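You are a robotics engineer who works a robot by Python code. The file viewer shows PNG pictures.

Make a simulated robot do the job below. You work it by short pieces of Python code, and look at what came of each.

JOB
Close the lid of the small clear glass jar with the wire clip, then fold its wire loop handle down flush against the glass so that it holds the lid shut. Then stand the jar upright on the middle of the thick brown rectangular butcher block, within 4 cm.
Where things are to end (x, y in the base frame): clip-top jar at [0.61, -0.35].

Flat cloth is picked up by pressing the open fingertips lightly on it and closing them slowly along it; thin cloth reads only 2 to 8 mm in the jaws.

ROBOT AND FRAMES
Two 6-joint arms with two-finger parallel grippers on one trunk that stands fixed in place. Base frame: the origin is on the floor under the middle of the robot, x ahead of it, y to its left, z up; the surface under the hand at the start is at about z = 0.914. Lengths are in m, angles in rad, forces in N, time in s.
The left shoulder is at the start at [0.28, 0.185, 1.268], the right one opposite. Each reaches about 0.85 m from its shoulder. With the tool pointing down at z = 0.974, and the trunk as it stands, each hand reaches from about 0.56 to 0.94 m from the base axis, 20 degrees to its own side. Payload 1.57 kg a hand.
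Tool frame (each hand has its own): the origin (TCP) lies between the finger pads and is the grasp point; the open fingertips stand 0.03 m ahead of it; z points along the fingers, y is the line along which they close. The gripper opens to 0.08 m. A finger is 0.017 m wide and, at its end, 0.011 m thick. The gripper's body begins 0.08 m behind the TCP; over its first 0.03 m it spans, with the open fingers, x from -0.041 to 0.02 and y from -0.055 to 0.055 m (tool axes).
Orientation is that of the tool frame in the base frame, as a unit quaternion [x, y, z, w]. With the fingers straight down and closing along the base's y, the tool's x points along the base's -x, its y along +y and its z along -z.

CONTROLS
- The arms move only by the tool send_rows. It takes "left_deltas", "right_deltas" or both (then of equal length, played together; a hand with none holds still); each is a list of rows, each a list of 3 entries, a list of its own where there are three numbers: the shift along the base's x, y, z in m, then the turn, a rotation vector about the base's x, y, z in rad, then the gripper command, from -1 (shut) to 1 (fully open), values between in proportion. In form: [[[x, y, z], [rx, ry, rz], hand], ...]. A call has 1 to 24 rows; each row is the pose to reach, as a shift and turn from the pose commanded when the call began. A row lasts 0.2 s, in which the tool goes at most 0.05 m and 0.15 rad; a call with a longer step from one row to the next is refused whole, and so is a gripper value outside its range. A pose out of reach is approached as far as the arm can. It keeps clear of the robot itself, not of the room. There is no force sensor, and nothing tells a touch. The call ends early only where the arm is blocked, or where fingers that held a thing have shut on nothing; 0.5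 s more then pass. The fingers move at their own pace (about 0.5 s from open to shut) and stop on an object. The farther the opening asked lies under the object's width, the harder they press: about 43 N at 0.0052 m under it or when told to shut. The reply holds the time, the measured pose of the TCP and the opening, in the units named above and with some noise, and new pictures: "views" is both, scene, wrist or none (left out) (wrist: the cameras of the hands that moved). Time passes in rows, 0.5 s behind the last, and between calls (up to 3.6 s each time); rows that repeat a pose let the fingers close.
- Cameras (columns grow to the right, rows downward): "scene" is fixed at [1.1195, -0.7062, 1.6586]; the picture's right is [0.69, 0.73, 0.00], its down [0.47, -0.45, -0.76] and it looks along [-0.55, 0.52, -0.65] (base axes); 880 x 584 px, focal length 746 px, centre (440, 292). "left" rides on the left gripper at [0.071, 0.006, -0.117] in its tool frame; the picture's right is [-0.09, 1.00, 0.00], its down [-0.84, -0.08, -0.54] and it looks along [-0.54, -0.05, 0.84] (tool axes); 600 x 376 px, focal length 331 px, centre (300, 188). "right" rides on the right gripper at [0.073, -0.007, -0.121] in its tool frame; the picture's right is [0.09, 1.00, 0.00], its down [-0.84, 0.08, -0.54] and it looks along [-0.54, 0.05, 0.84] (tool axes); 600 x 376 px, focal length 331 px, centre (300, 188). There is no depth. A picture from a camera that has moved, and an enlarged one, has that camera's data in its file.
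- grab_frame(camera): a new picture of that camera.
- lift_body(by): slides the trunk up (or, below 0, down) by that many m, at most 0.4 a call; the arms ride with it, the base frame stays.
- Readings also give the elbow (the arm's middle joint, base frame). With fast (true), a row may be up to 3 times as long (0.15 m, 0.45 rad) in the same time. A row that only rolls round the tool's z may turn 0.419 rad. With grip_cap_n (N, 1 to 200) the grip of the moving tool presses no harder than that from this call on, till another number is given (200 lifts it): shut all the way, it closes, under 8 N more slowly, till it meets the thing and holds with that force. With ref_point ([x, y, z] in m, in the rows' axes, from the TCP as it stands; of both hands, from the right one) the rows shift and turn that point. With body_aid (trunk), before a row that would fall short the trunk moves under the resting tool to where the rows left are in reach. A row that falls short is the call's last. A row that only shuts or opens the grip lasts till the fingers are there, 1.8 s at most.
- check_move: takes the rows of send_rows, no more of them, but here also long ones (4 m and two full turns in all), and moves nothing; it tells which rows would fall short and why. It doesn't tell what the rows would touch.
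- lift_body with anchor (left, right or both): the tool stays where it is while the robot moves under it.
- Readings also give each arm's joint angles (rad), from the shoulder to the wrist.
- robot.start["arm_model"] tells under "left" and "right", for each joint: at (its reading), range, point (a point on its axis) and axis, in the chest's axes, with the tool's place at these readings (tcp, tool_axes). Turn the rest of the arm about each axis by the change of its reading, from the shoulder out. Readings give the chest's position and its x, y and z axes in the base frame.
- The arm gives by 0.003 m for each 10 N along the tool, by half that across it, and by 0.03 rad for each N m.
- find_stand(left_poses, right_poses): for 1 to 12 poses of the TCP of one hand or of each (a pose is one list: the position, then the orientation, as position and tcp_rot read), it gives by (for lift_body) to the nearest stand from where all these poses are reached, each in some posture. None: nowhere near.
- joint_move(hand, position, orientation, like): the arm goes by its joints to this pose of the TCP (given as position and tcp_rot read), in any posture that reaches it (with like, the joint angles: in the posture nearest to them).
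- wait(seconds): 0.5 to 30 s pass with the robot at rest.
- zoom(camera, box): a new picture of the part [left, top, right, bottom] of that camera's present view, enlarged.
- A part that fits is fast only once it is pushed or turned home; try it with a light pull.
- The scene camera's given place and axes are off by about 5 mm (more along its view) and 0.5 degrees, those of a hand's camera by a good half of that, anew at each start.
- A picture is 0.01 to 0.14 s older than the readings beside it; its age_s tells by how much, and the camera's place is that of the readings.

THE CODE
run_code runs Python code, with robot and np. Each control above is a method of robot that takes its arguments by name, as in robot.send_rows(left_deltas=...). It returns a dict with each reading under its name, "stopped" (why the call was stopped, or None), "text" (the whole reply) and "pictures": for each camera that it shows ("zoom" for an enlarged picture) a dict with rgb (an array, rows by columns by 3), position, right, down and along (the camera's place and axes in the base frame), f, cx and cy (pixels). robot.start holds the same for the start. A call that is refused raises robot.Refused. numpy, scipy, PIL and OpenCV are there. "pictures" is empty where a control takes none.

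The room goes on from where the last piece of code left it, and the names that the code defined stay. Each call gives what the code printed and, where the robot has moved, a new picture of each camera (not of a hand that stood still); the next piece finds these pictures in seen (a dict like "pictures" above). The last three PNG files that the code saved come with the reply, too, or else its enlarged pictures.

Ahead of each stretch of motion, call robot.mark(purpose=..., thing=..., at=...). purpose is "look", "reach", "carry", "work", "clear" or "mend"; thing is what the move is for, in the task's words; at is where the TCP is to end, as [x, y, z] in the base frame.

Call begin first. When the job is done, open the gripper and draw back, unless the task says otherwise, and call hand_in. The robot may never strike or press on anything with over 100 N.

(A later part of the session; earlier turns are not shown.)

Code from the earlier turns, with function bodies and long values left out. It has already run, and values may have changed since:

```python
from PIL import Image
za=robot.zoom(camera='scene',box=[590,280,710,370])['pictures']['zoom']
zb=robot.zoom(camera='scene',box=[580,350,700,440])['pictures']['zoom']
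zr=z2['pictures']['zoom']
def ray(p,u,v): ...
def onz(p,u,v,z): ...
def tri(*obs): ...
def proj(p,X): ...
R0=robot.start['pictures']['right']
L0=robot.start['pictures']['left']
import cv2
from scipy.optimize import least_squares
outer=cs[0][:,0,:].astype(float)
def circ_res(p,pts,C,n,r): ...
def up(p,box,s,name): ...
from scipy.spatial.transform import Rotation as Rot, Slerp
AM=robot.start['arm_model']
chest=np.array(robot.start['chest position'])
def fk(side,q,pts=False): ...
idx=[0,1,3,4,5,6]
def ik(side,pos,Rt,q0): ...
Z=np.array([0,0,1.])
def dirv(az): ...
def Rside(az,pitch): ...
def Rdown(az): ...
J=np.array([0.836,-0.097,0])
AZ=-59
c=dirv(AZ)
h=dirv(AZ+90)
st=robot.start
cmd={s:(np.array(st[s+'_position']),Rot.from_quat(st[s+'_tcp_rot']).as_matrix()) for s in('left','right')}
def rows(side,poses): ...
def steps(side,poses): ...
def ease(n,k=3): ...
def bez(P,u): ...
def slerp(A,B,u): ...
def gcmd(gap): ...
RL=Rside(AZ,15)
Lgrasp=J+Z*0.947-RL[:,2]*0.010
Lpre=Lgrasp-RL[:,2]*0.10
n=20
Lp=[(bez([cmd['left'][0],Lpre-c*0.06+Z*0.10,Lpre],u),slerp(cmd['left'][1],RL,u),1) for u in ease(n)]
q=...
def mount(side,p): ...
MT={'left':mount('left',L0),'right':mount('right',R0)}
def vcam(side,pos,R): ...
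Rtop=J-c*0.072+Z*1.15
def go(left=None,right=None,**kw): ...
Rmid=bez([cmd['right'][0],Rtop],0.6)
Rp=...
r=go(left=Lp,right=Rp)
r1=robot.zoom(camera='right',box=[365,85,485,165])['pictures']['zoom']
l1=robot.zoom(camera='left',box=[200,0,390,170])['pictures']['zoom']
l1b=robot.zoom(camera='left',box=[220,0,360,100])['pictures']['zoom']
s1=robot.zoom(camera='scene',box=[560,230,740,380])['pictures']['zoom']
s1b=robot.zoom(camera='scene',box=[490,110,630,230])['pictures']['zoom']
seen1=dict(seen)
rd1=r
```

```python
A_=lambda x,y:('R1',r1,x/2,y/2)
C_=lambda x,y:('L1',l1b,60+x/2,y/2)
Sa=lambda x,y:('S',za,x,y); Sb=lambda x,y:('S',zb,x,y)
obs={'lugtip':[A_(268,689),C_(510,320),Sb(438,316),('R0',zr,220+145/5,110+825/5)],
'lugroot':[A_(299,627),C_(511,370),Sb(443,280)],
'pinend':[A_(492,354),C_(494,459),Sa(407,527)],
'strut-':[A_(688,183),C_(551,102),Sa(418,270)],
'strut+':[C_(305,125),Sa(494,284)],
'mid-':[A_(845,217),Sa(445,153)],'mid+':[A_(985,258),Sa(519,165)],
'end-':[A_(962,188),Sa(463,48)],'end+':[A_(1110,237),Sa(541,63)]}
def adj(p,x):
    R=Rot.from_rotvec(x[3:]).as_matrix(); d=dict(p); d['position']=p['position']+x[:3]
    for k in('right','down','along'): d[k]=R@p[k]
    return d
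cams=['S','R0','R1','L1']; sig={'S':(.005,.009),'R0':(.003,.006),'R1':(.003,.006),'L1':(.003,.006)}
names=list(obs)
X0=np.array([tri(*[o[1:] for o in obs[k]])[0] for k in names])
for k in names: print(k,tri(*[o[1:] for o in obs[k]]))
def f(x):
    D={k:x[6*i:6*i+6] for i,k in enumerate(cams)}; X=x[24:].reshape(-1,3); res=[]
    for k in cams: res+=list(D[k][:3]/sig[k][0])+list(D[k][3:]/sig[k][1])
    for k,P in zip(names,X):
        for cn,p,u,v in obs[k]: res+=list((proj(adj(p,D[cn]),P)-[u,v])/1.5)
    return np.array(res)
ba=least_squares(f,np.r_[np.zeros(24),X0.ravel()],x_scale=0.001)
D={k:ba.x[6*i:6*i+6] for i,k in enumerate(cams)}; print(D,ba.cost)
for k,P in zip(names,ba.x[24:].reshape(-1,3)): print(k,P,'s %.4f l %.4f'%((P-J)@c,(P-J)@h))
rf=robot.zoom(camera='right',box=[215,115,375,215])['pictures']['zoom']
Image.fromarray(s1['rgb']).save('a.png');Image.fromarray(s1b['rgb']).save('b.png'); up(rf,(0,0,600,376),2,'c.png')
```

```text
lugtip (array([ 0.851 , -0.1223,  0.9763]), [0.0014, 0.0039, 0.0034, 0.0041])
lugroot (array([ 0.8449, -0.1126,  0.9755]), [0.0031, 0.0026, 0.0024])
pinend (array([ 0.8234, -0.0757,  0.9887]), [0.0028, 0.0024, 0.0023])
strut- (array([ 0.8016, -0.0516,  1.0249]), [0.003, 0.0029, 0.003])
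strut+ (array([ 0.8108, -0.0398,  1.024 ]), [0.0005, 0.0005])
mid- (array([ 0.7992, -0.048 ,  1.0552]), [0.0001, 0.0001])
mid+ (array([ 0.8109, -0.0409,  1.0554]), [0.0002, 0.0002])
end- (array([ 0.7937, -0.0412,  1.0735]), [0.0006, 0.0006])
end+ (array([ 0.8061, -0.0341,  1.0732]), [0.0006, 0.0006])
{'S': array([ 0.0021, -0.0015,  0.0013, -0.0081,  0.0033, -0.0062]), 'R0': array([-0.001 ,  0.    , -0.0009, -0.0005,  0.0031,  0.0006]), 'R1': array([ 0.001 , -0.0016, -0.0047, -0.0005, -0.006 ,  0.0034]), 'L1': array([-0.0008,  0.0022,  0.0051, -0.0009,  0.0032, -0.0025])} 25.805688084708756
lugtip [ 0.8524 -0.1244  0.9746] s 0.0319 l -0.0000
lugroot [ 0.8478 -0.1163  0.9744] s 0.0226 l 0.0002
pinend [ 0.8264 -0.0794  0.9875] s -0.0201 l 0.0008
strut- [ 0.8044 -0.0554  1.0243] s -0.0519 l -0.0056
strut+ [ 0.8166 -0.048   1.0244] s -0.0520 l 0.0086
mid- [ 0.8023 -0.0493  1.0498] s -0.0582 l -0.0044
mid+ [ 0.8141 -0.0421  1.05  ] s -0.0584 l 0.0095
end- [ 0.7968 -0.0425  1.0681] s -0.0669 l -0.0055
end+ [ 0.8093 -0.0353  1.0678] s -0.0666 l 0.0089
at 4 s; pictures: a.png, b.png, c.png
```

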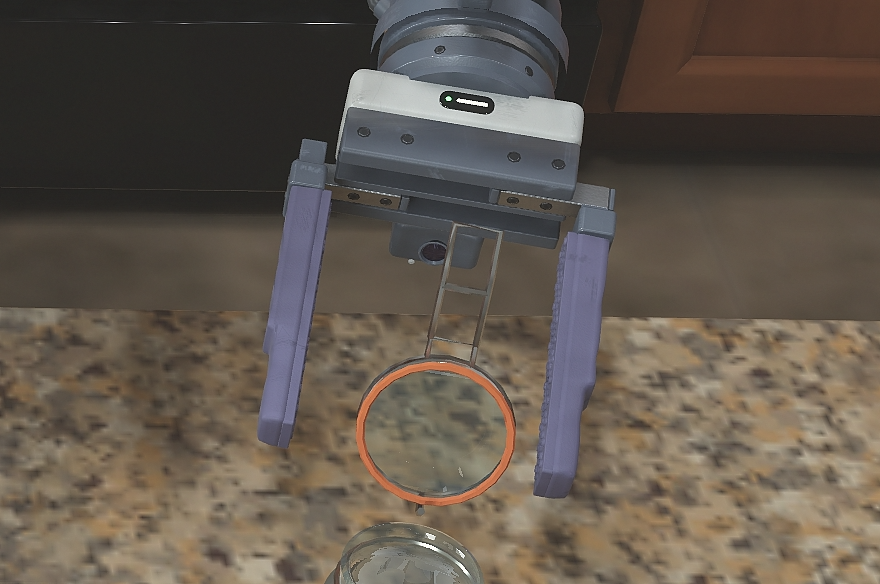

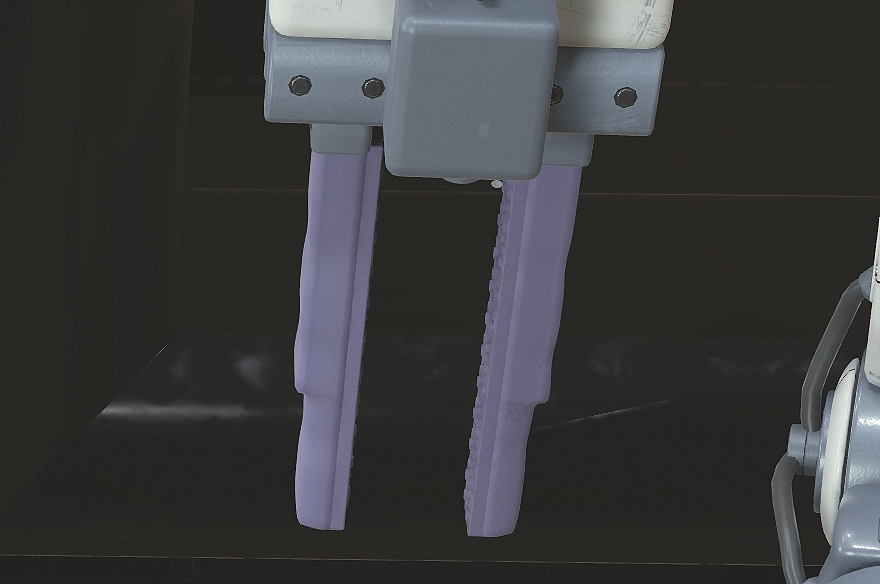

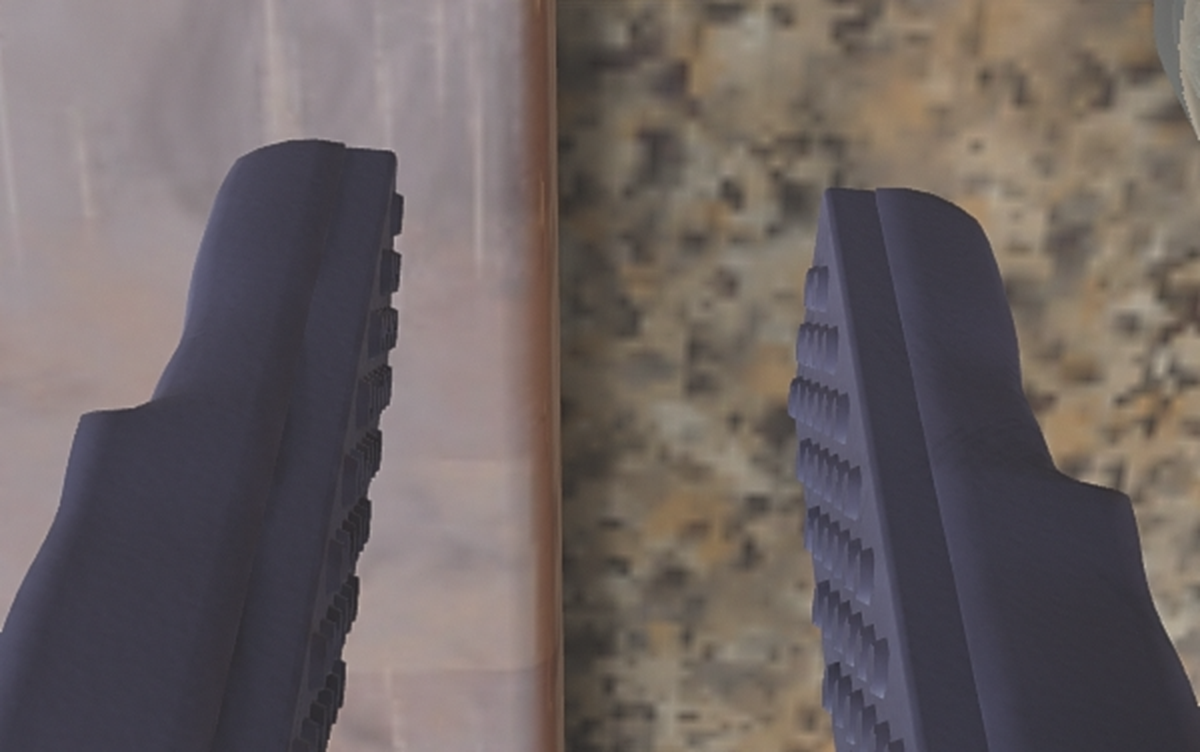

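```python
lf1=robot.zoom(camera='left',box=[165,130,265,200])['pictures']['zoom']
lf2=robot.zoom(camera='left',box=[350,115,450,185])['pictures']['zoom']
rlf=robot.zoom(camera='right',box=[370,20,500,100])['pictures']['zoom']
sc=robot.zoom(camera='scene',box=[530,290,880,530])['pictures']['zoom']
def ortho(p,z,x0=0.6,y0=-0.35,W=0.6,H=0.65,res=0.001):
    xs=x0+np.arange(int(W/res))*res; ys=y0+np.arange(int(H/res))*res
    X,Y=np.meshgrid(xs,ys); P=np.stack([X,Y,np.full_like(X,z)],-1); uv=proj(p,P).astype(np.float32)
    uv[((P-p['position'])@p['along'])<0.02]=-10
    return cv2.remap(p['rgb'],uv[...,0],uv[...,1],cv2.INTER_LINEAR)
views={'S':sc,'R0':R0,'L0':L0,'R1':seen1['right'],'L1':seen1['left']}
O={k:ortho(p,0.914) for k,p in views.items()}
def hp(a):
    g=cv2.cvtColor(a,cv2.COLOR_RGB2GRAY).astype(np.float32); return cv2.GaussianBlur(g,(0,0),1.3)-cv2.GaussianBlur(g,(0,0),8)
def match(ka,kb,w=18,s=16,thr=0.8):
    a,b=hp(O[ka]),hp(O[kb]); out=[]
    for y in range(w+s,a.shape[0]-w-s,22):
        for x in range(w+s,a.shape[1]-w-s,22):
            if O[ka][y-w:y+w,x-w:x+w].sum(2).min()==0: continue
            m=cv2.matchTemplate(b[y-w-s:y+w+s,x-w-s:x+w+s],a[y-w:y+w,x-w:x+w],cv2.TM_CCOEFF_NORMED)
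            j,i=np.unravel_index(m.argmax(),m.shape)
            if m[j,i]<thr or i in(0,2*s) or j in(0,2*s): continue
            di=0.5*(m[j,i-1]-m[j,i+1])/(m[j,i-1]-2*m[j,i]+m[j,i+1]); dj=0.5*(m[j-1,i]-m[j+1,i])/(m[j-1,i]-2*m[j,i]+m[j+1,i])
            Pa=np.array([0.6+x*.001,-0.35+y*.001,.914]); Pb=Pa+[(i+di-s)*.001,(j+dj-s)*.001,0]
            out.append((ka,proj(views[ka],Pa),kb,proj(views[kb],Pb),Pb-Pa))
    return out
M=[]
import itertools
for ka,kb in itertools.combinations(views,2):
    m=match(ka,kb); M+=m
    if m: print(ka,kb,len(m),np.median([x[4] for x in m],0),np.std([x[4] for x in m],0))
up(lf1,(0,0,600,376),2,'a.png');up(lf2,(0,0,600,376),2,'b.png');up(rlf,(0,0,600,376),2,'c.png')
```

```text
S R0 101 [-0.001  -0.0074  0.    ] [0.0011 0.0025 0.    ]
S L0 181 [0.0002 0.0021 0.    ] [0.002  0.0032 0.    ]
S R1 92 [-0.0056 -0.0027  0.    ] [0.0014 0.0015 0.    ]
S L1 50 [-0.0082  0.0026  0.    ] [0.0059 0.0058 0.    ]
R0 L0 124 [0.0012 0.0101 0.    ] [0.0024 0.0016 0.    ]
R0 R1 91 [-0.006   0.0043  0.    ] [0.0009 0.0011 0.    ]
R0 L1 44 [-0.0121  0.011   0.    ] [0.0038 0.004  0.    ]
L0 R1 119 [-0.0048 -0.0057  0.    ] [0.0033 0.0033 0.    ]
L0 L1 85 [-0.005   0.0009  0.    ] [0.0067 0.0048 0.    ]
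R1 L1 121 [-0.0069  0.0073  0.    ] [0.0052 0.0039 0.    ]
at 4 s; pictures: a.png, b.png, c.png
```

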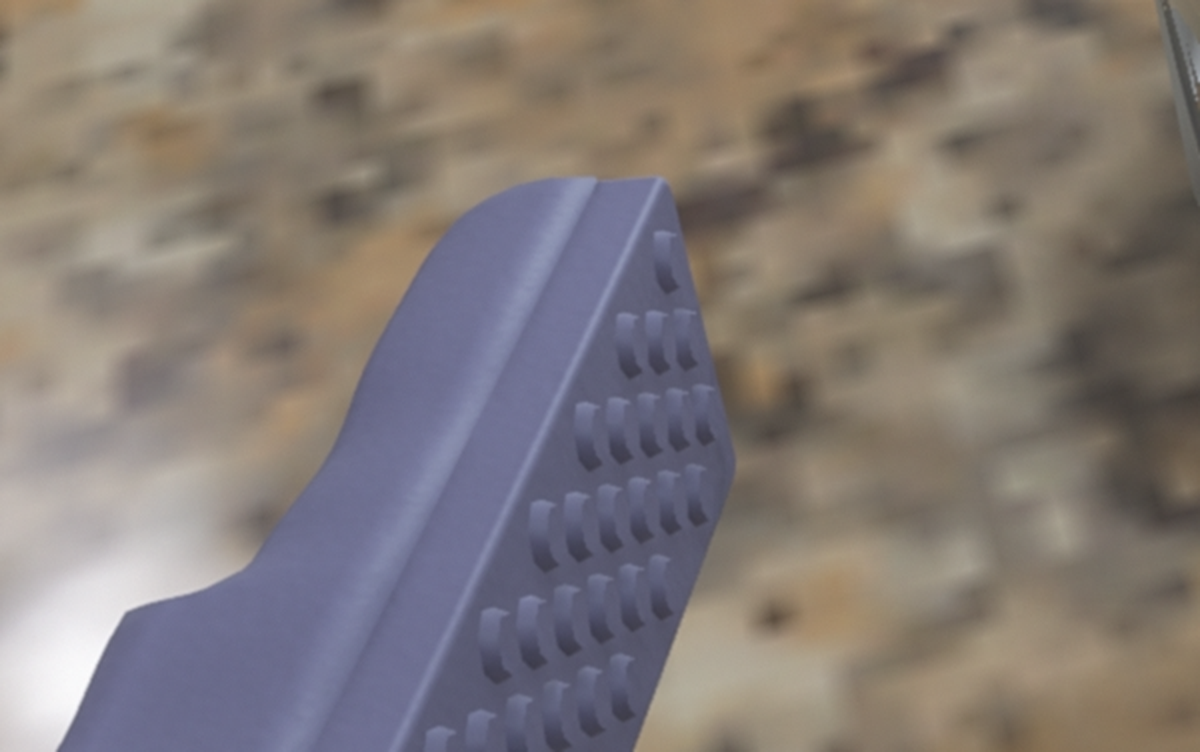

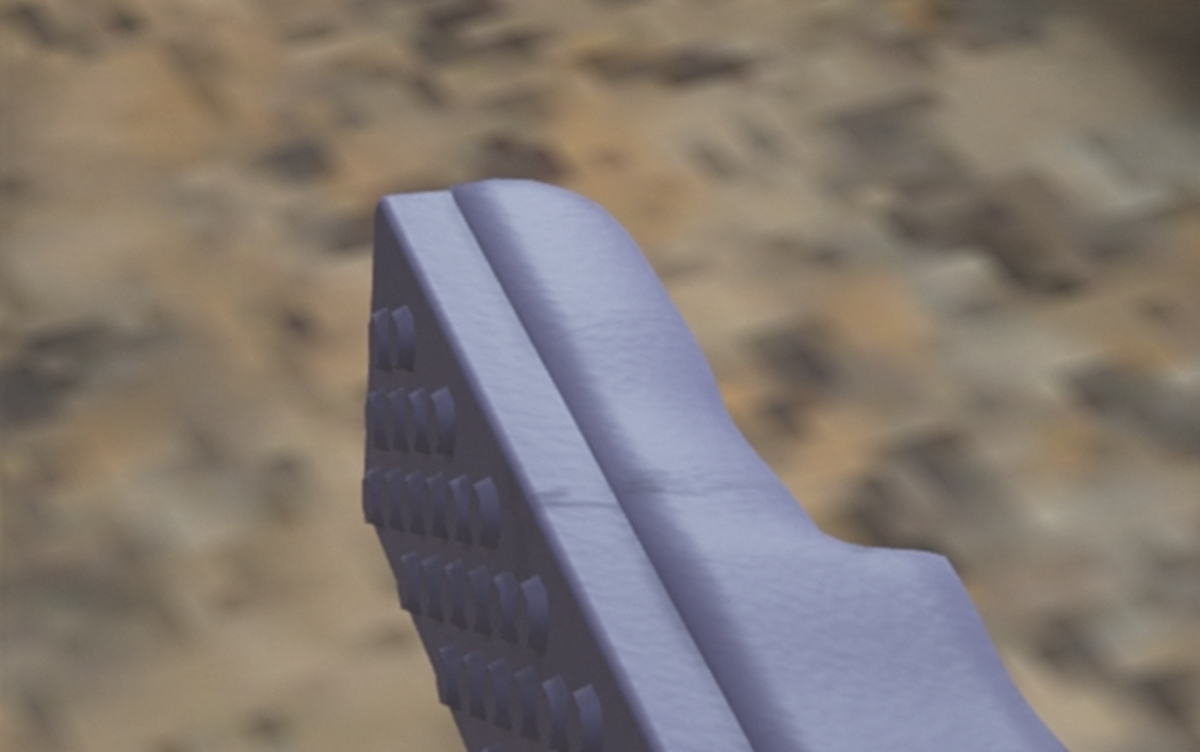

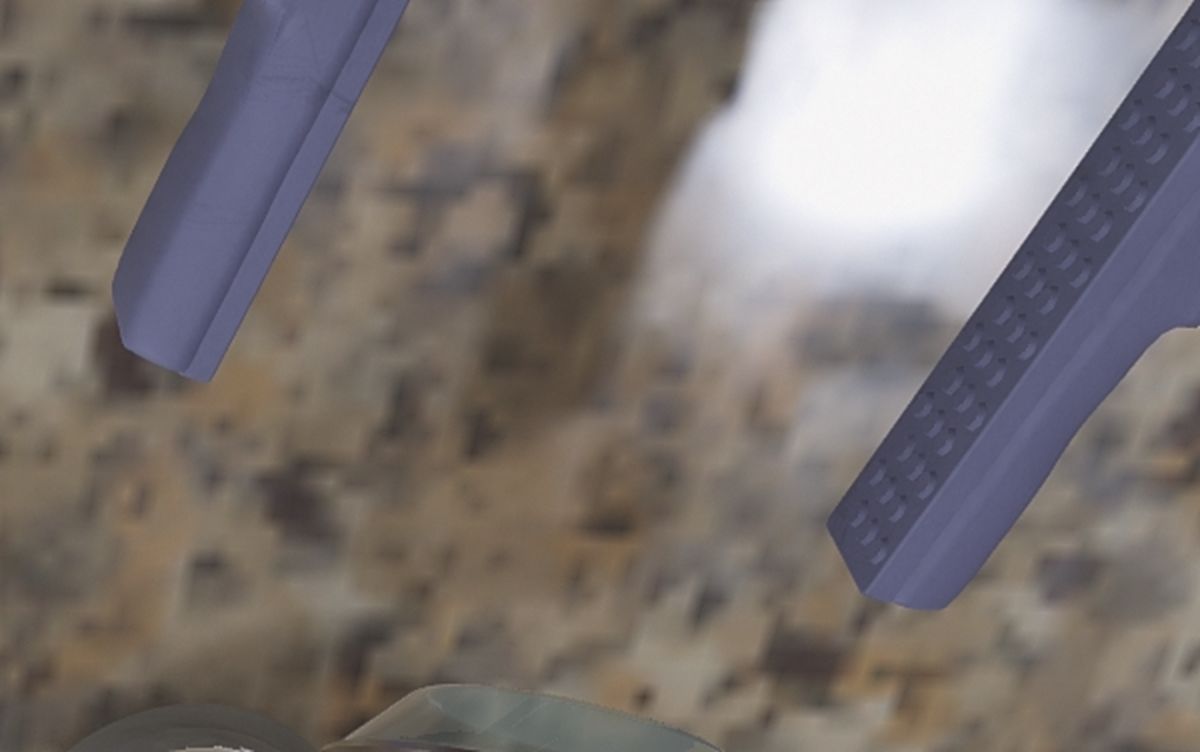

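```python
def pose(r,s): return np.array(r[s+'_position']),Rot.from_quat(r[s+'_tcp_rot']).as_matrix(),r[s+'_finger_gap']
tips=[('L1',lf1,'left',1,-1,663/2,177/2),('L1',lf1,'left',-1,-1,737/2,468/2),('L1',lf2,'left',1,1,381/2,195/2),
('R1',rlf,'left',1,1,209/2,383/2),('R1',rlf,'left',1,-1,865/2,597/2),('R1',rlf,'left',-1,-1,826/2,523/2),
('S',s1,'left',-1,1,288,448),('S',s1,'left',-1,-1,533,495),
('R1',rf,'right',1,-1,397/2,151/2),('R1',rf,'right',1,1,826/2,187/2),
('S',s1b,'right',-1,-1,344,530),('S',s1b,'right',-1,1,470,537)]
def adjc(p,x):
    B=np.stack([p['right'],p['down'],p['along']],1); d=dict(p); d['position']=p['position']+B@x[:3]
    B2=B@Rot.from_rotvec(x[3:6]).as_matrix(); d['right'],d['down'],d['along']=B2.T; d['f']=p['f']*(1+x[6]); return d
vk=['R0','L0','R1','L1']
def onzv(p,uv,z):
    d=p['along']+np.outer((uv[:,0]-p['cx'])/p['f'],p['right'])+np.outer((uv[:,1]-p['cy'])/p['f'],p['down'])
    return p['position']+d*((z-p['position'][2])/d[:,2])[:,None]
G={}
for ka,ua,kb,ub,_ in M: G.setdefault((ka,kb),[]).append(np.r_[ua,ub]+0.5)
G={k:np.array(v) for k,v in G.items()}
def unpack(x):
    m={'S':x[0:7],'R':x[7:14],'L':x[14:21]}
    V={'S':m['S']}
    for i,k in enumerate(vk): V[k]=m[k[0]]+np.r_[x[25+6*i:31+6*i],0]
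    return m,V
def f(x,fs=0.003):
    m,V=unpack(x); zc=0.914+x[21]; a,b,zt=0.0075+x[22],0.0008+x[23],0.03+x[24]
    res=[m['S']/np.array([.005,.005,.01,.009,.009,.009,fs])]+[m[k]/np.array([.003,.003,.005,.005,.005,.005,fs]) for k in'RL']
    res+=[x[21:25]/np.array([.001,.001,.001,.001]),x[25:]/np.tile([.0005]*3+[.002]*3,4)]
    for cn,p,s,sx,sy,u,v in tips:
        P,R,g=pose(rd1,s); res.append((proj(adjc(p,V[cn]),P+R@[sx*a,sy*(g/2+b),zt])-[u,v])/2)
    for (ka,kb),g in G.items():
        res.append(((onzv(adjc(views[ka],V[ka]),g[:,:2],zc)-onzv(adjc(views[kb],V[kb]),g[:,2:],zc))[:,:2]/0.001).ravel())
    return np.concatenate(res)
ba=least_squares(f,np.zeros(49),x_scale=0.001,loss='soft_l1')
CM,CV=unpack(ba.x); print(CM,ba.x[21:25],ba.x[25:].reshape(4,6),ba.cost); print(ba.fun[49:73].round(1),np.std(ba.fun[73:]),np.median(abs(ba.fun[73:])))
def sl(P): return 's %.4f l %.4f z %.4f'%((P-J)@c,(P-J)@h,P[2])
for k in names:
    P,e=tri(*[(adjc(o[1],CV[o[0]]),o[2],o[3]) for o in obs[k]]); print(k,P,sl(P),e)
```

```text
{'S': array([0.0035, 0.0027, 0.0042, 0.0047, 0.    , 0.0024, 0.0007]), 'R': array([ 0.0017, -0.0017, -0.0026, -0.001 ,  0.0078,  0.0023,  0.0023]), 'L': array([-0.0004, -0.0017, -0.0119, -0.    ,  0.001 , -0.0023, -0.0007])} [-0.0008  0.0006 -0.0001  0.0009] [[ 0.0003 -0.      0.0001  0.0008  0.001   0.0005]
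 [ 0.0007 -0.0007  0.0007  0.0013  0.0012 -0.0002]
 [-0.0003 -0.     -0.0002 -0.001  -0.0002 -0.0002]
 [-0.0008  0.0006 -0.001  -0.0013 -0.001  -0.0001]] 562.2163426401755
[-0.2  0.1 -1.  -0.  -0.3  0.4  0.5  0.1 -0.1 -0.4  0.3  0.  -0.1  0.
  0.3 -0.   0.1 -0.6 -0.4 -0.4 -0.8  0.4 -1.5 -0.3] 2.0067105479665375 0.10148048152857497
lugtip [ 0.8502 -0.1185  0.9803] s 0.0257 l 0.0011 z 0.9803 [0.0001, 0.0002, 0.0001, 0.0002]
lugroot [ 0.8456 -0.1105  0.9801] s 0.0165 l 0.0013 z 0.9801 [0.0002, 0.0002, 0.0001]
pinend [ 0.8241 -0.0737  0.9932] s -0.0261 l 0.0018 z 0.9932 [0.0001, 0.0002, 0.0002]
strut- [ 0.8022 -0.05    1.0299] s -0.0577 l -0.0048 z 1.0299 [0.0002, 0.0002, 0.0002]
strut+ [ 0.8142 -0.0427  1.0298] s -0.0578 l 0.0093 z 1.0298 [0.0001, 0.0001]
mid- [ 0.8002 -0.0442  1.0554] s -0.0637 l -0.0035 z 1.0554 [0.001, 0.001]
mid+ [ 0.8119 -0.037   1.0556] s -0.0638 l 0.0102 z 1.0556 [0.0013, 0.0013]
end- [ 0.7947 -0.0373  1.0735] s -0.0724 l -0.0047 z 1.0735 [0.0003, 0.0003]
end+ [ 0.8071 -0.0302  1.0733] s -0.0721 l 0.0097 z 1.0733 [0.0004, 0.0004]
at 4 s; pictures: none, as the robot has not moved
```

```python
cr1=adjc(r1,CV['R1']); czb=adjc(zb,CV['S']); cza=adjc(za,CV['S']); cl1=adjc(l1,CV['L1']); cl1b=adjc(l1b,CV['L1'])
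AZ=-59.8; c=dirv(AZ); h=dirv(AZ+90)
tt=np.linspace(0,2*np.pi,1500)
def circle(C,e1,r): return C+r*(np.outer(np.cos(tt),e1)+np.outer(np.sin(tt),h))
def cres(P,sets):
    out=[]
    for p,pts in sets:
        uv=proj(p,P)
        for q in pts:
            i=np.linalg.norm(uv-q,axis=1).argmin(); t=uv[(i+2)%len(uv)]-uv[i-2]; t/=np.linalg.norm(t); d=q-uv[i]; out.append(d[0]*t[1]-d[1]*t[0])
    return np.array(out)
H2=lambda L:np.array(L)/2
for nm,sets in {'neckring':[(cr1,H2([(190,500),(205,420),(260,343),(340,298),(410,287),(480,303),(222,567)])),(czb,np.array([(332,190),(345,233),(385,266),(420,283),(480,292),(530,280),(565,245)]))],
 'rim':[(cr1,H2([(580,450),(560,380),(560,540),(480,625),(380,655)])),(czb,np.array([(420,92),(345,140),(500,105),(560,150),(578,200)]))]}.items():
    o=least_squares(lambda x:cres(circle(x[:3],c,x[3]),sets),[0.834,-0.091,0.982,0.023],diff_step=1e-4,x_scale=.001); print(nm,o.x,np.std(o.fun))
    if nm=='neckring': J=np.r_[o.x[:2],0]
def e_l(a): return c*np.cos(a)+Z*np.sin(a)
def n_l(a): return -c*np.sin(a)+Z*np.cos(a)
Cc=lambda L:np.array(L)/2+[60,0]
for nm,sets in {'lidring':[(cr1,H2([(412,152),(450,143),(560,153),(680,178),(780,208),(878,258)])),(cl1b,Cc([(97,370),(130,258),(210,168),(420,103),(700,152),(810,262),(835,370)]))],
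 'gasket':[(cza,outer[::30]+0.5),(cr1,H2([(388,220),(500,283),(640,322),(800,345),(858,325)]))]}.items():
    o=least_squares(lambda x:cres(circle(x[:3],e_l(x[4]),x[3]),sets),[0.815,-0.058,1.012,0.023,1.95],diff_step=1e-4,x_scale=.001); print(nm,o.x,sl(o.x[:3]),np.degrees(o.x[4]),np.std(o.fun))
    if nm=='lidring': LR=o.x.copy()
o=least_squares(lambda x:cres(circle(LR[:3]+n_l(LR[4])*x[0],e_l(LR[4]),x[1]),[(cr1,H2([(520,82),(560,78),(680,97),(780,128),(830,155)]))]),[0.008,0.016],diff_step=1e-2,x_scale=.001);print('top',o.x,o.fun)
for x,y in [(303,600),(330,720),(360,890),(798,560),(800,750),(801,920),(296,570),(797,520)]:
    o_,d=ray(cl1,120+x/3,y/3); nn=np.cross(d,Z);nn/=np.linalg.norm(nn); t=((J-o_)[:2]@d[:2])/(d[:2]@d[:2]); print('body r',round((o_-J)@nn,4),'z',round((o_+t*d)[2],4))
def onl(p,u,v,l):
    o_,d=ray(p,u,v); return o_+d*((J+l*h-o_)@h)/(d@h)
for k in names:
    P,e=tri(*[(adjc(o[1],CV[o[0]]),o[2],o[3]) for o in obs[k]]); print(k,sl(P))
for x,y in [(688,183),(730,180),(845,217),(962,188)]: print('-',sl(onl(cr1,x/2,y/2,-0.0071)),proj(cza,onl(cr1,x/2,y/2,-0.0071)))
for x,y in [(985,258),(1110,237)]: print('+',sl(onl(cr1,x/2,y/2,0.0071)),proj(cza,onl(cr1,x/2,y/2,0.0071)))
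r1c=robot.zoom(camera='right',box=[425,90,485,128])['pictures']['zoom']; up(r1c,(0,0,600,376),2,'a.png')
```

```text
neckring [ 0.8344 -0.0916  0.9779  0.0219] 0.7379174070871096
rim [ 0.8348 -0.0916  0.9863  0.0218] 0.7807127242730052
lidring [ 0.8126 -0.0537  1.0086  0.0239  1.958 ] s -0.0437 l 0.0002 z 1.0086 112.18229385480998 1.017649431430648
gasket [ 0.8157 -0.0598  1.012   0.0237  1.9727] s -0.0369 l -0.0002 z 1.0120 113.03010202217244 1.6855260481305492
top [0.0088 0.0167] [-0.1345  0.7915 -0.0016 -0.6605  0.0357]
body r -0.0253 z 0.9664
body r -0.025 z 0.952
body r -0.0254 z 0.9293
body r 0.0252 z 0.9648
body r 0.0252 z 0.9418
body r 0.0251 z 0.918
body r -0.0254 z 0.9698
body r 0.0251 z 0.9692
lugtip s 0.0312 l 0.0000 z 0.9803
lugroot s 0.0220 l 0.0001 z 0.9801
pinend s -0.0207 l 0.0000 z 0.9932
strut- s -0.0522 l -0.0070 z 1.0299
strut+ s -0.0524 l 0.0071 z 1.0298
mid- s -0.0582 l -0.0058 z 1.0554
mid+ s -0.0585 l 0.0079 z 1.0556
end- s -0.0669 l -0.0071 z 1.0735
end+ s -0.0668 l 0.0073 z 1.0733
- s -0.0521 l -0.0071 z 1.0301 [416.9869 270.1466]
- s -0.0549 l -0.0071 z 1.0374 [425.0093 231.763 ]
- s -0.0592 l -0.0071 z 1.0597 [447.8843 128.8525]
- s -0.0671 l -0.0071 z 1.0741 [464.9093  44.2161]
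+ s -0.0595 l 0.0071 z 1.0594 [525.143  143.2795]
+ s -0.0670 l 0.0071 z 1.0742 [542.9078  57.546 ]
at 4 s; pictures: a.png
```

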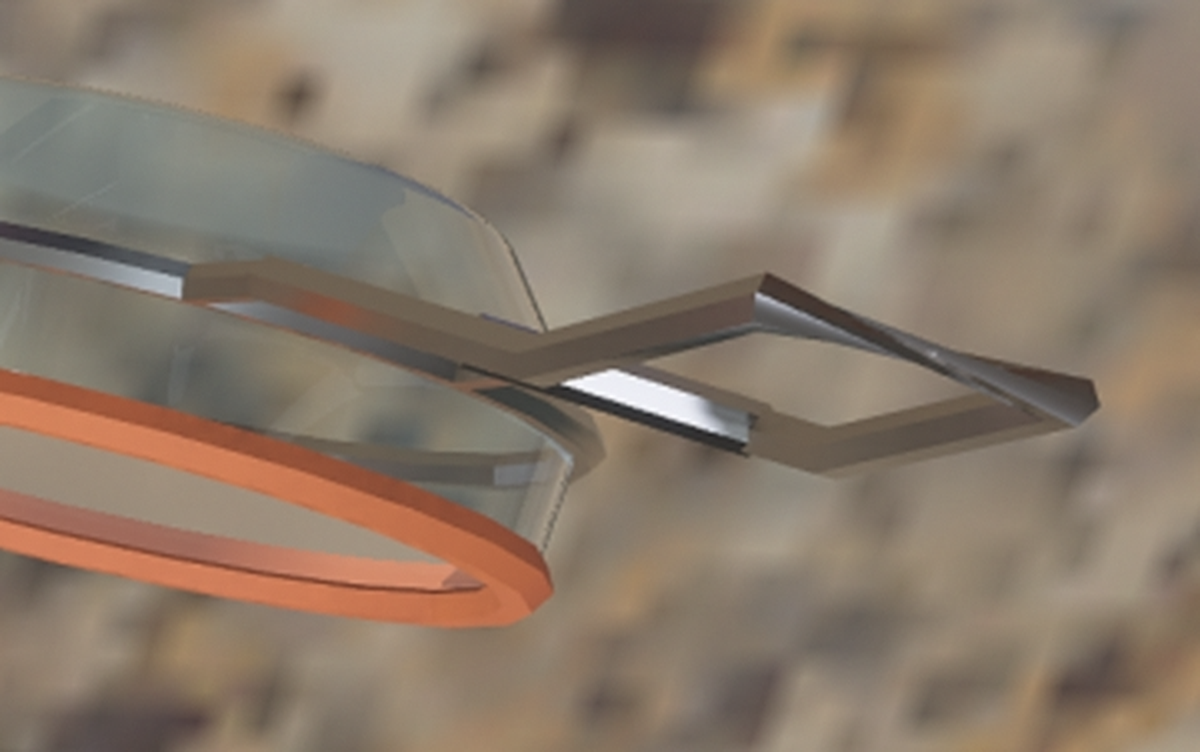

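```python
J=np.array([0.8345,-0.0916,0])
RL=Rside(AZ,15)
Lgrasp=J+Z*0.947-RL[:,2]*0.007-h*0.0004
RD=Rdown(AZ)
EDGE=np.array([-0.0083,0,0.0305])
def Etcp(s,z,R=RD,l=0): return J+c*s+h*l+Z*z-R@EDGE
Rtop=Etcp(-0.066,1.092)
n=8
Lp=[(bez([cmd['left'][0],Lgrasp-RL[:,2]*0.06,Lgrasp],u),slerp(cmd['left'][1],RL,u),1) for u in ease(n)]
Rp=[(bez([cmd['right'][0],Rtop+Z*0.035,Rtop],u),slerp(cmd['right'][1],RD,u),gcmd(0.024)) for u in ease(n)]
Lp+=[(Lgrasp,RL,-1)]; Rp+=[Rp[-1]]
print(steps('left',Lp),steps('right',Rp))
ck=robot.check_move(left_deltas=rows('left',Lp),right_deltas=rows('right',Rp))['text'];print(ck)
if ck.startswith('every'):
    robot.mark(purpose='reach',thing='clip-top jar',at=Lgrasp.tolist())
    r=go(left=Lp,right=Rp,grip_cap_n=30)
```

```text
(np.float64(0.018147670579795168), 0.0023271056693257024) (np.float64(0.0382193961721037), 0.034324808622555214)
every row is in reach
left pos [ 0.8307 -0.0849  0.948 ] err [-0.0001  0.0011 -0.0008] rot err [-0.      0.0068 -0.0041] gap 0.0504 q [-0.185, 1.44, 0.0, 1.403, 2.192, 1.122, 0.255]
right pos [ 0.7984 -0.0271  1.1226] err [0.0013 0.0003 0.0001] rot err [-0.     -0.      0.0009] gap 0.0242 q [-0.295, 0.848, 0.0, 1.23, 0.002, 1.063, 1.337]
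t 7.5 stopped None chest [0.279, 0.0006, 1.2663]
at 8 s; pictures: scene, right, left
```

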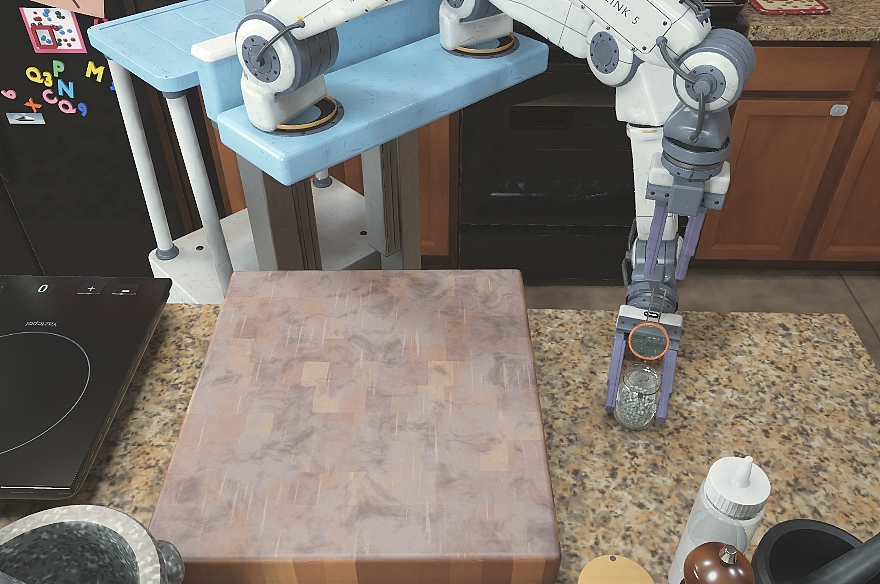

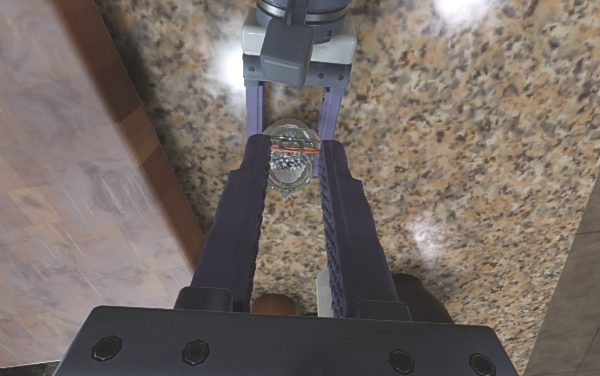

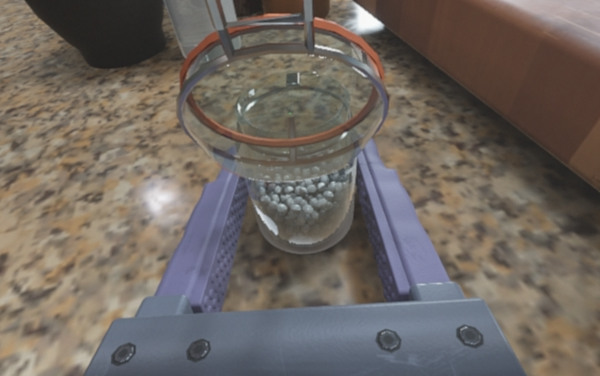

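```python
rd2=r
def zm(cam,box): return adjc(robot.zoom(camera=cam,box=box)['pictures']['zoom'],CM[cam[0].upper()])
r2=zm('right',[200,0,390,210]); s2=zm('scene',[560,240,740,440]); r2b=zm('right',[240,110,350,205])
HS,HZ=-0.0267,0.9874
def W(s,z,l=0): return J+c*s+h*l+Z*z
def lidpt(s,z,th):
    a=np.radians(th);x,y=s-HS,z-HZ;return HS+x*np.cos(a)-y*np.sin(a),HZ+x*np.sin(a)+y*np.cos(a)
PS,PZ=0.0294,0.9947
def looppt(x,y,ph,th=0):
    a=-np.radians(ph);return lidpt(PS+x*np.cos(a)-y*np.sin(a),PZ+x*np.sin(a)+y*np.cos(a),th)
def model(th,ph):
    L=[circle(W(0,0.9779),c,0.0219),circle(W(*lidpt(0,0.9951,th)),e_l(np.radians(th)),0.0239),circle(W(*lidpt(0,0.9875,th)),e_l(np.radians(th)),0.0237)]
    pr=[(0,0),(0.023,-0.0045),(0.0394,-0.0029)]
    L.append(np.array([W(*looppt(*p,ph,th),-.0071) for p in pr]+[W(*looppt(*p,ph,th),.0071) for p in pr[::-1]]+[W(*looppt(0,0,ph,th),-.0071)]))
    L.append(np.array([W(*looppt(.0189,-.0039,ph,th),l) for l in(-.0071,.0071)]))
    L.append(np.array([W(.022,.9802,-.003),W(.0315,.9802,-.003),W(.0315,.9802,.003),W(.022,.9802,.003)]))
    return L
def overlay(p,L,name,s=2,crop=None):
    im=cv2.resize(p['rgb'],None,fx=s,fy=s,interpolation=cv2.INTER_CUBIC)
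    for P in L: cv2.polylines(im,[(proj(p,P)*s*16).astype(np.int32)],False,(0,255,0),1,cv2.LINE_AA,4)
    im=Image.fromarray(im)
    if crop: im=im.crop([v*s for v in crop])
    im.save(name)
overlay(r2,model(112.3,0),'a.png');overlay(s2,model(112.3,0),'b.png',2,(200,0,700,584));overlay(r2b,model(112.3,0),'c.png')
P,R,g=pose(rd2,'right');print(sl(P+R@EDGE))
```

```text
s -0.0656 l 0.0013 z 1.0921
at 8 s; pictures: a.png, b.png, c.png
```

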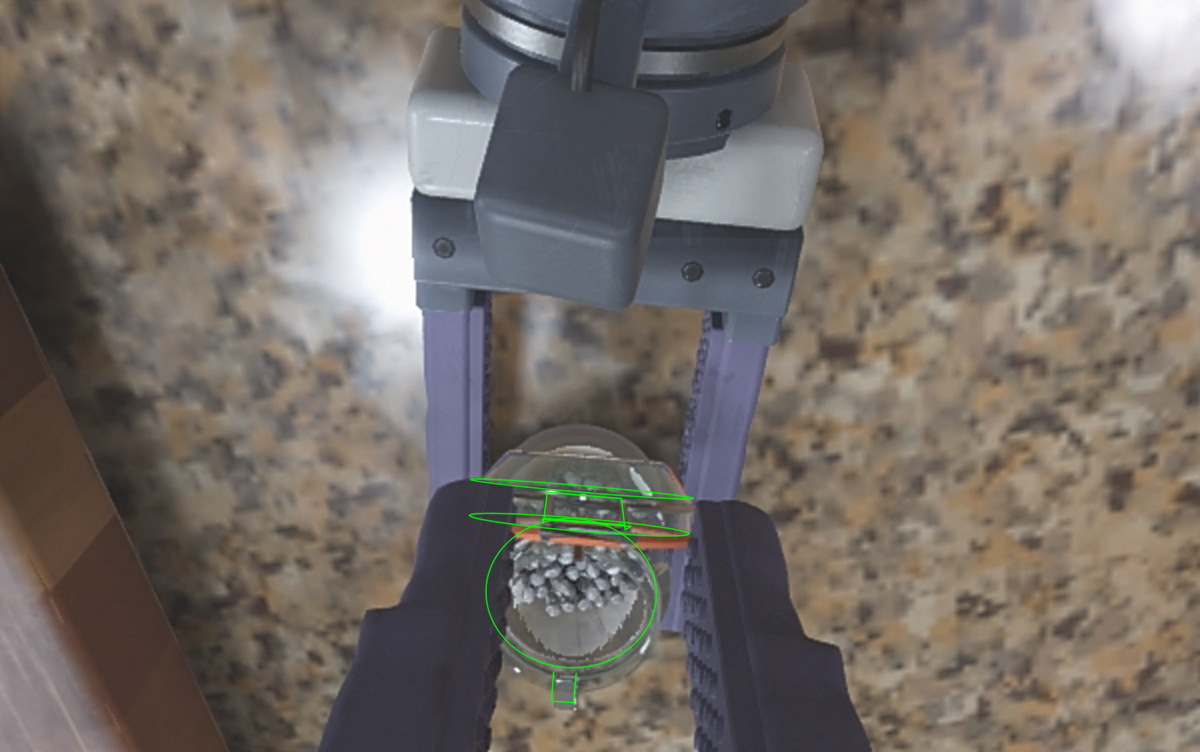

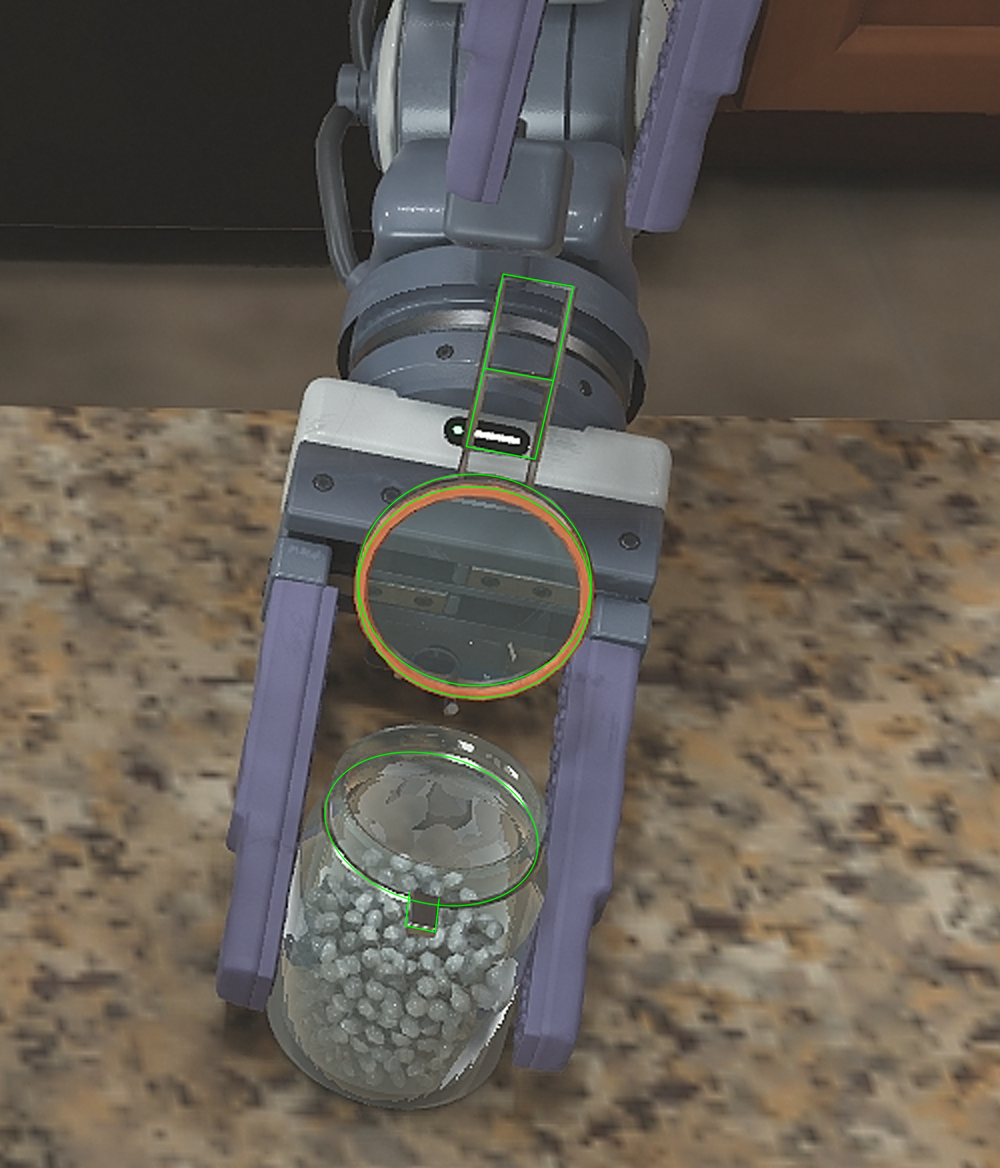

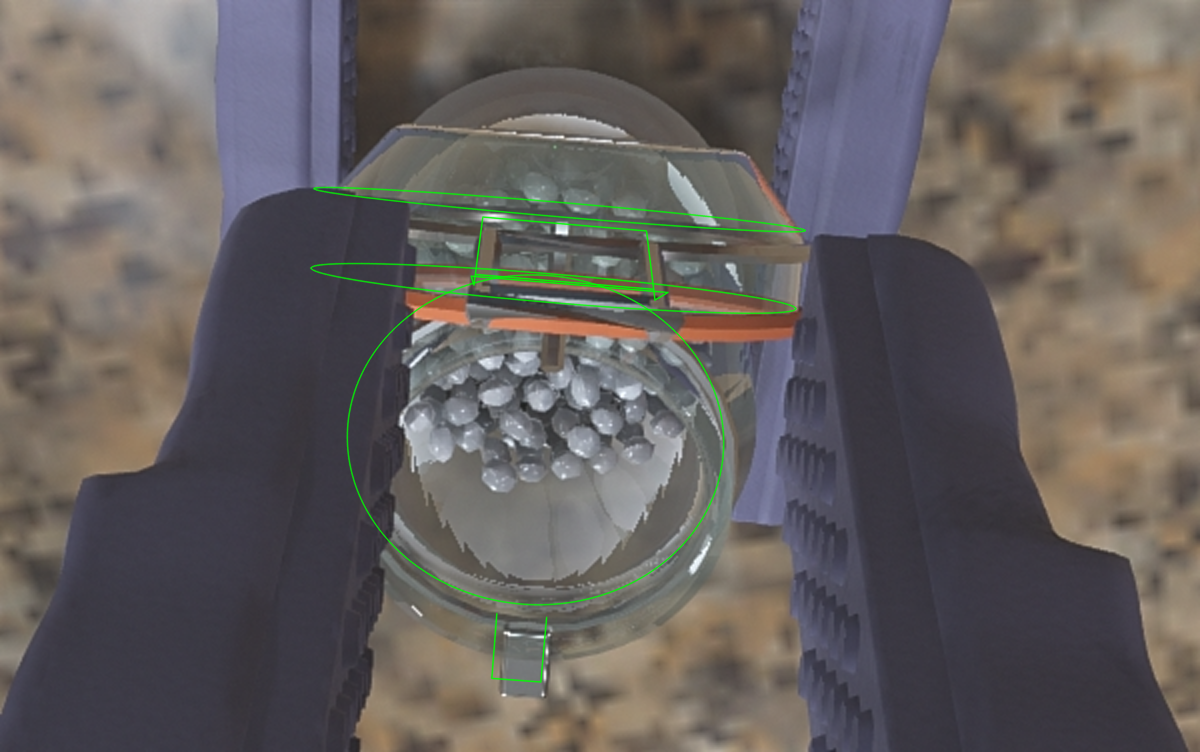

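```python
Pc,e=tri((r2,560/2,297/2),(s2,200+503/2,243/2));print('left camera front',sl(Pc),e)
assert (Pc-J)@c<-0.092
J=J+0.001*c+0.0005*h
LO=-0.0006
path=[(-0.0665,1.083,.024),(-0.066,1.066,.024),(-0.065,1.045,.024),(-0.064,1.026,.024),(-0.062,1.013,.024),(-0.058,1.0085,.024)]
for th,a,g in [(106,.029,.024),(95,.030,.024),(83,.031,.024),(71,.032,.024),(59,.033,.020),(47,.034,.015),(35,.035,.010),(24,.036,.005),(14,.037,.005),(7,.038,.005),(2,.038,.005),(-1.2,.038,.005)]:
    path.append((*lidpt(HS+a,1.004,th),g))
print(np.array(path))
Rp=[(Etcp(s,z,RD,LO),RD,gcmd(g)) for s,z,g in path]
ck=robot.check_move(right_deltas=rows('right',Rp))['text'];print(ck)
if ck.startswith('every'):
    robot.mark(purpose='work',thing='lid of the clip-top jar',at=Rp[-1][0].tolist())
    r=go(right=Rp); rd3=r
    P,R,g=pose(r,'right');print(sl(P+R@EDGE))
    r3=zm('right',[220,80,380,220]); s3=zm('scene',[585,335,705,440]); l3=zm('left',[200,0,400,150])
    overlay(r3,model(0,0),'a.png');overlay(s3,model(0,0),'b.png',2,(150,0,730,584));overlay(l3,model(0,0),'c.png')
```

```text
left camera front s -0.0976 l -0.0066 z 1.0584 [0.0002, 0.0002]
[[-0.0665  1.083   0.024 ]
 [-0.066   1.066   0.024 ]
 [-0.065   1.045   0.024 ]
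 [-0.064   1.026   0.024 ]
 [-0.062   1.013   0.024 ]
 [-0.058   1.0085  0.024 ]
 [-0.0507  1.0107  0.024 ]
 [-0.0459  1.0158  0.024 ]
 [-0.0394  1.0202  0.024 ]
 [-0.032   1.0231  0.024 ]
 [-0.0239  1.0242  0.02  ]
 [-0.0157  1.0236  0.015 ]
 [-0.0076  1.0211  0.01  ]
 [-0.0006  1.0172  0.005 ]
 [ 0.0052  1.0125  0.005 ]
 [ 0.009   1.0085  0.005 ]
 [ 0.0107  1.0053  0.005 ]
 [ 0.0116  1.0032  0.005 ]]
every row is in reach
right pos [ 0.8363 -0.0945  1.0348] err [-0.0003  0.0009  0.0011] rot err [-0.0027 -0.0007  0.0009] gap 0.006 q [-0.161, 1.061, 0.0, 1.121, -0.003, 0.96, 1.206]
t 11.8 stopped None chest [0.279, 0.0006, 1.2663]
s 0.0108 l -0.0004 z 1.0043
at 12 s; pictures: scene, right, a.png, b.png, c.png
```

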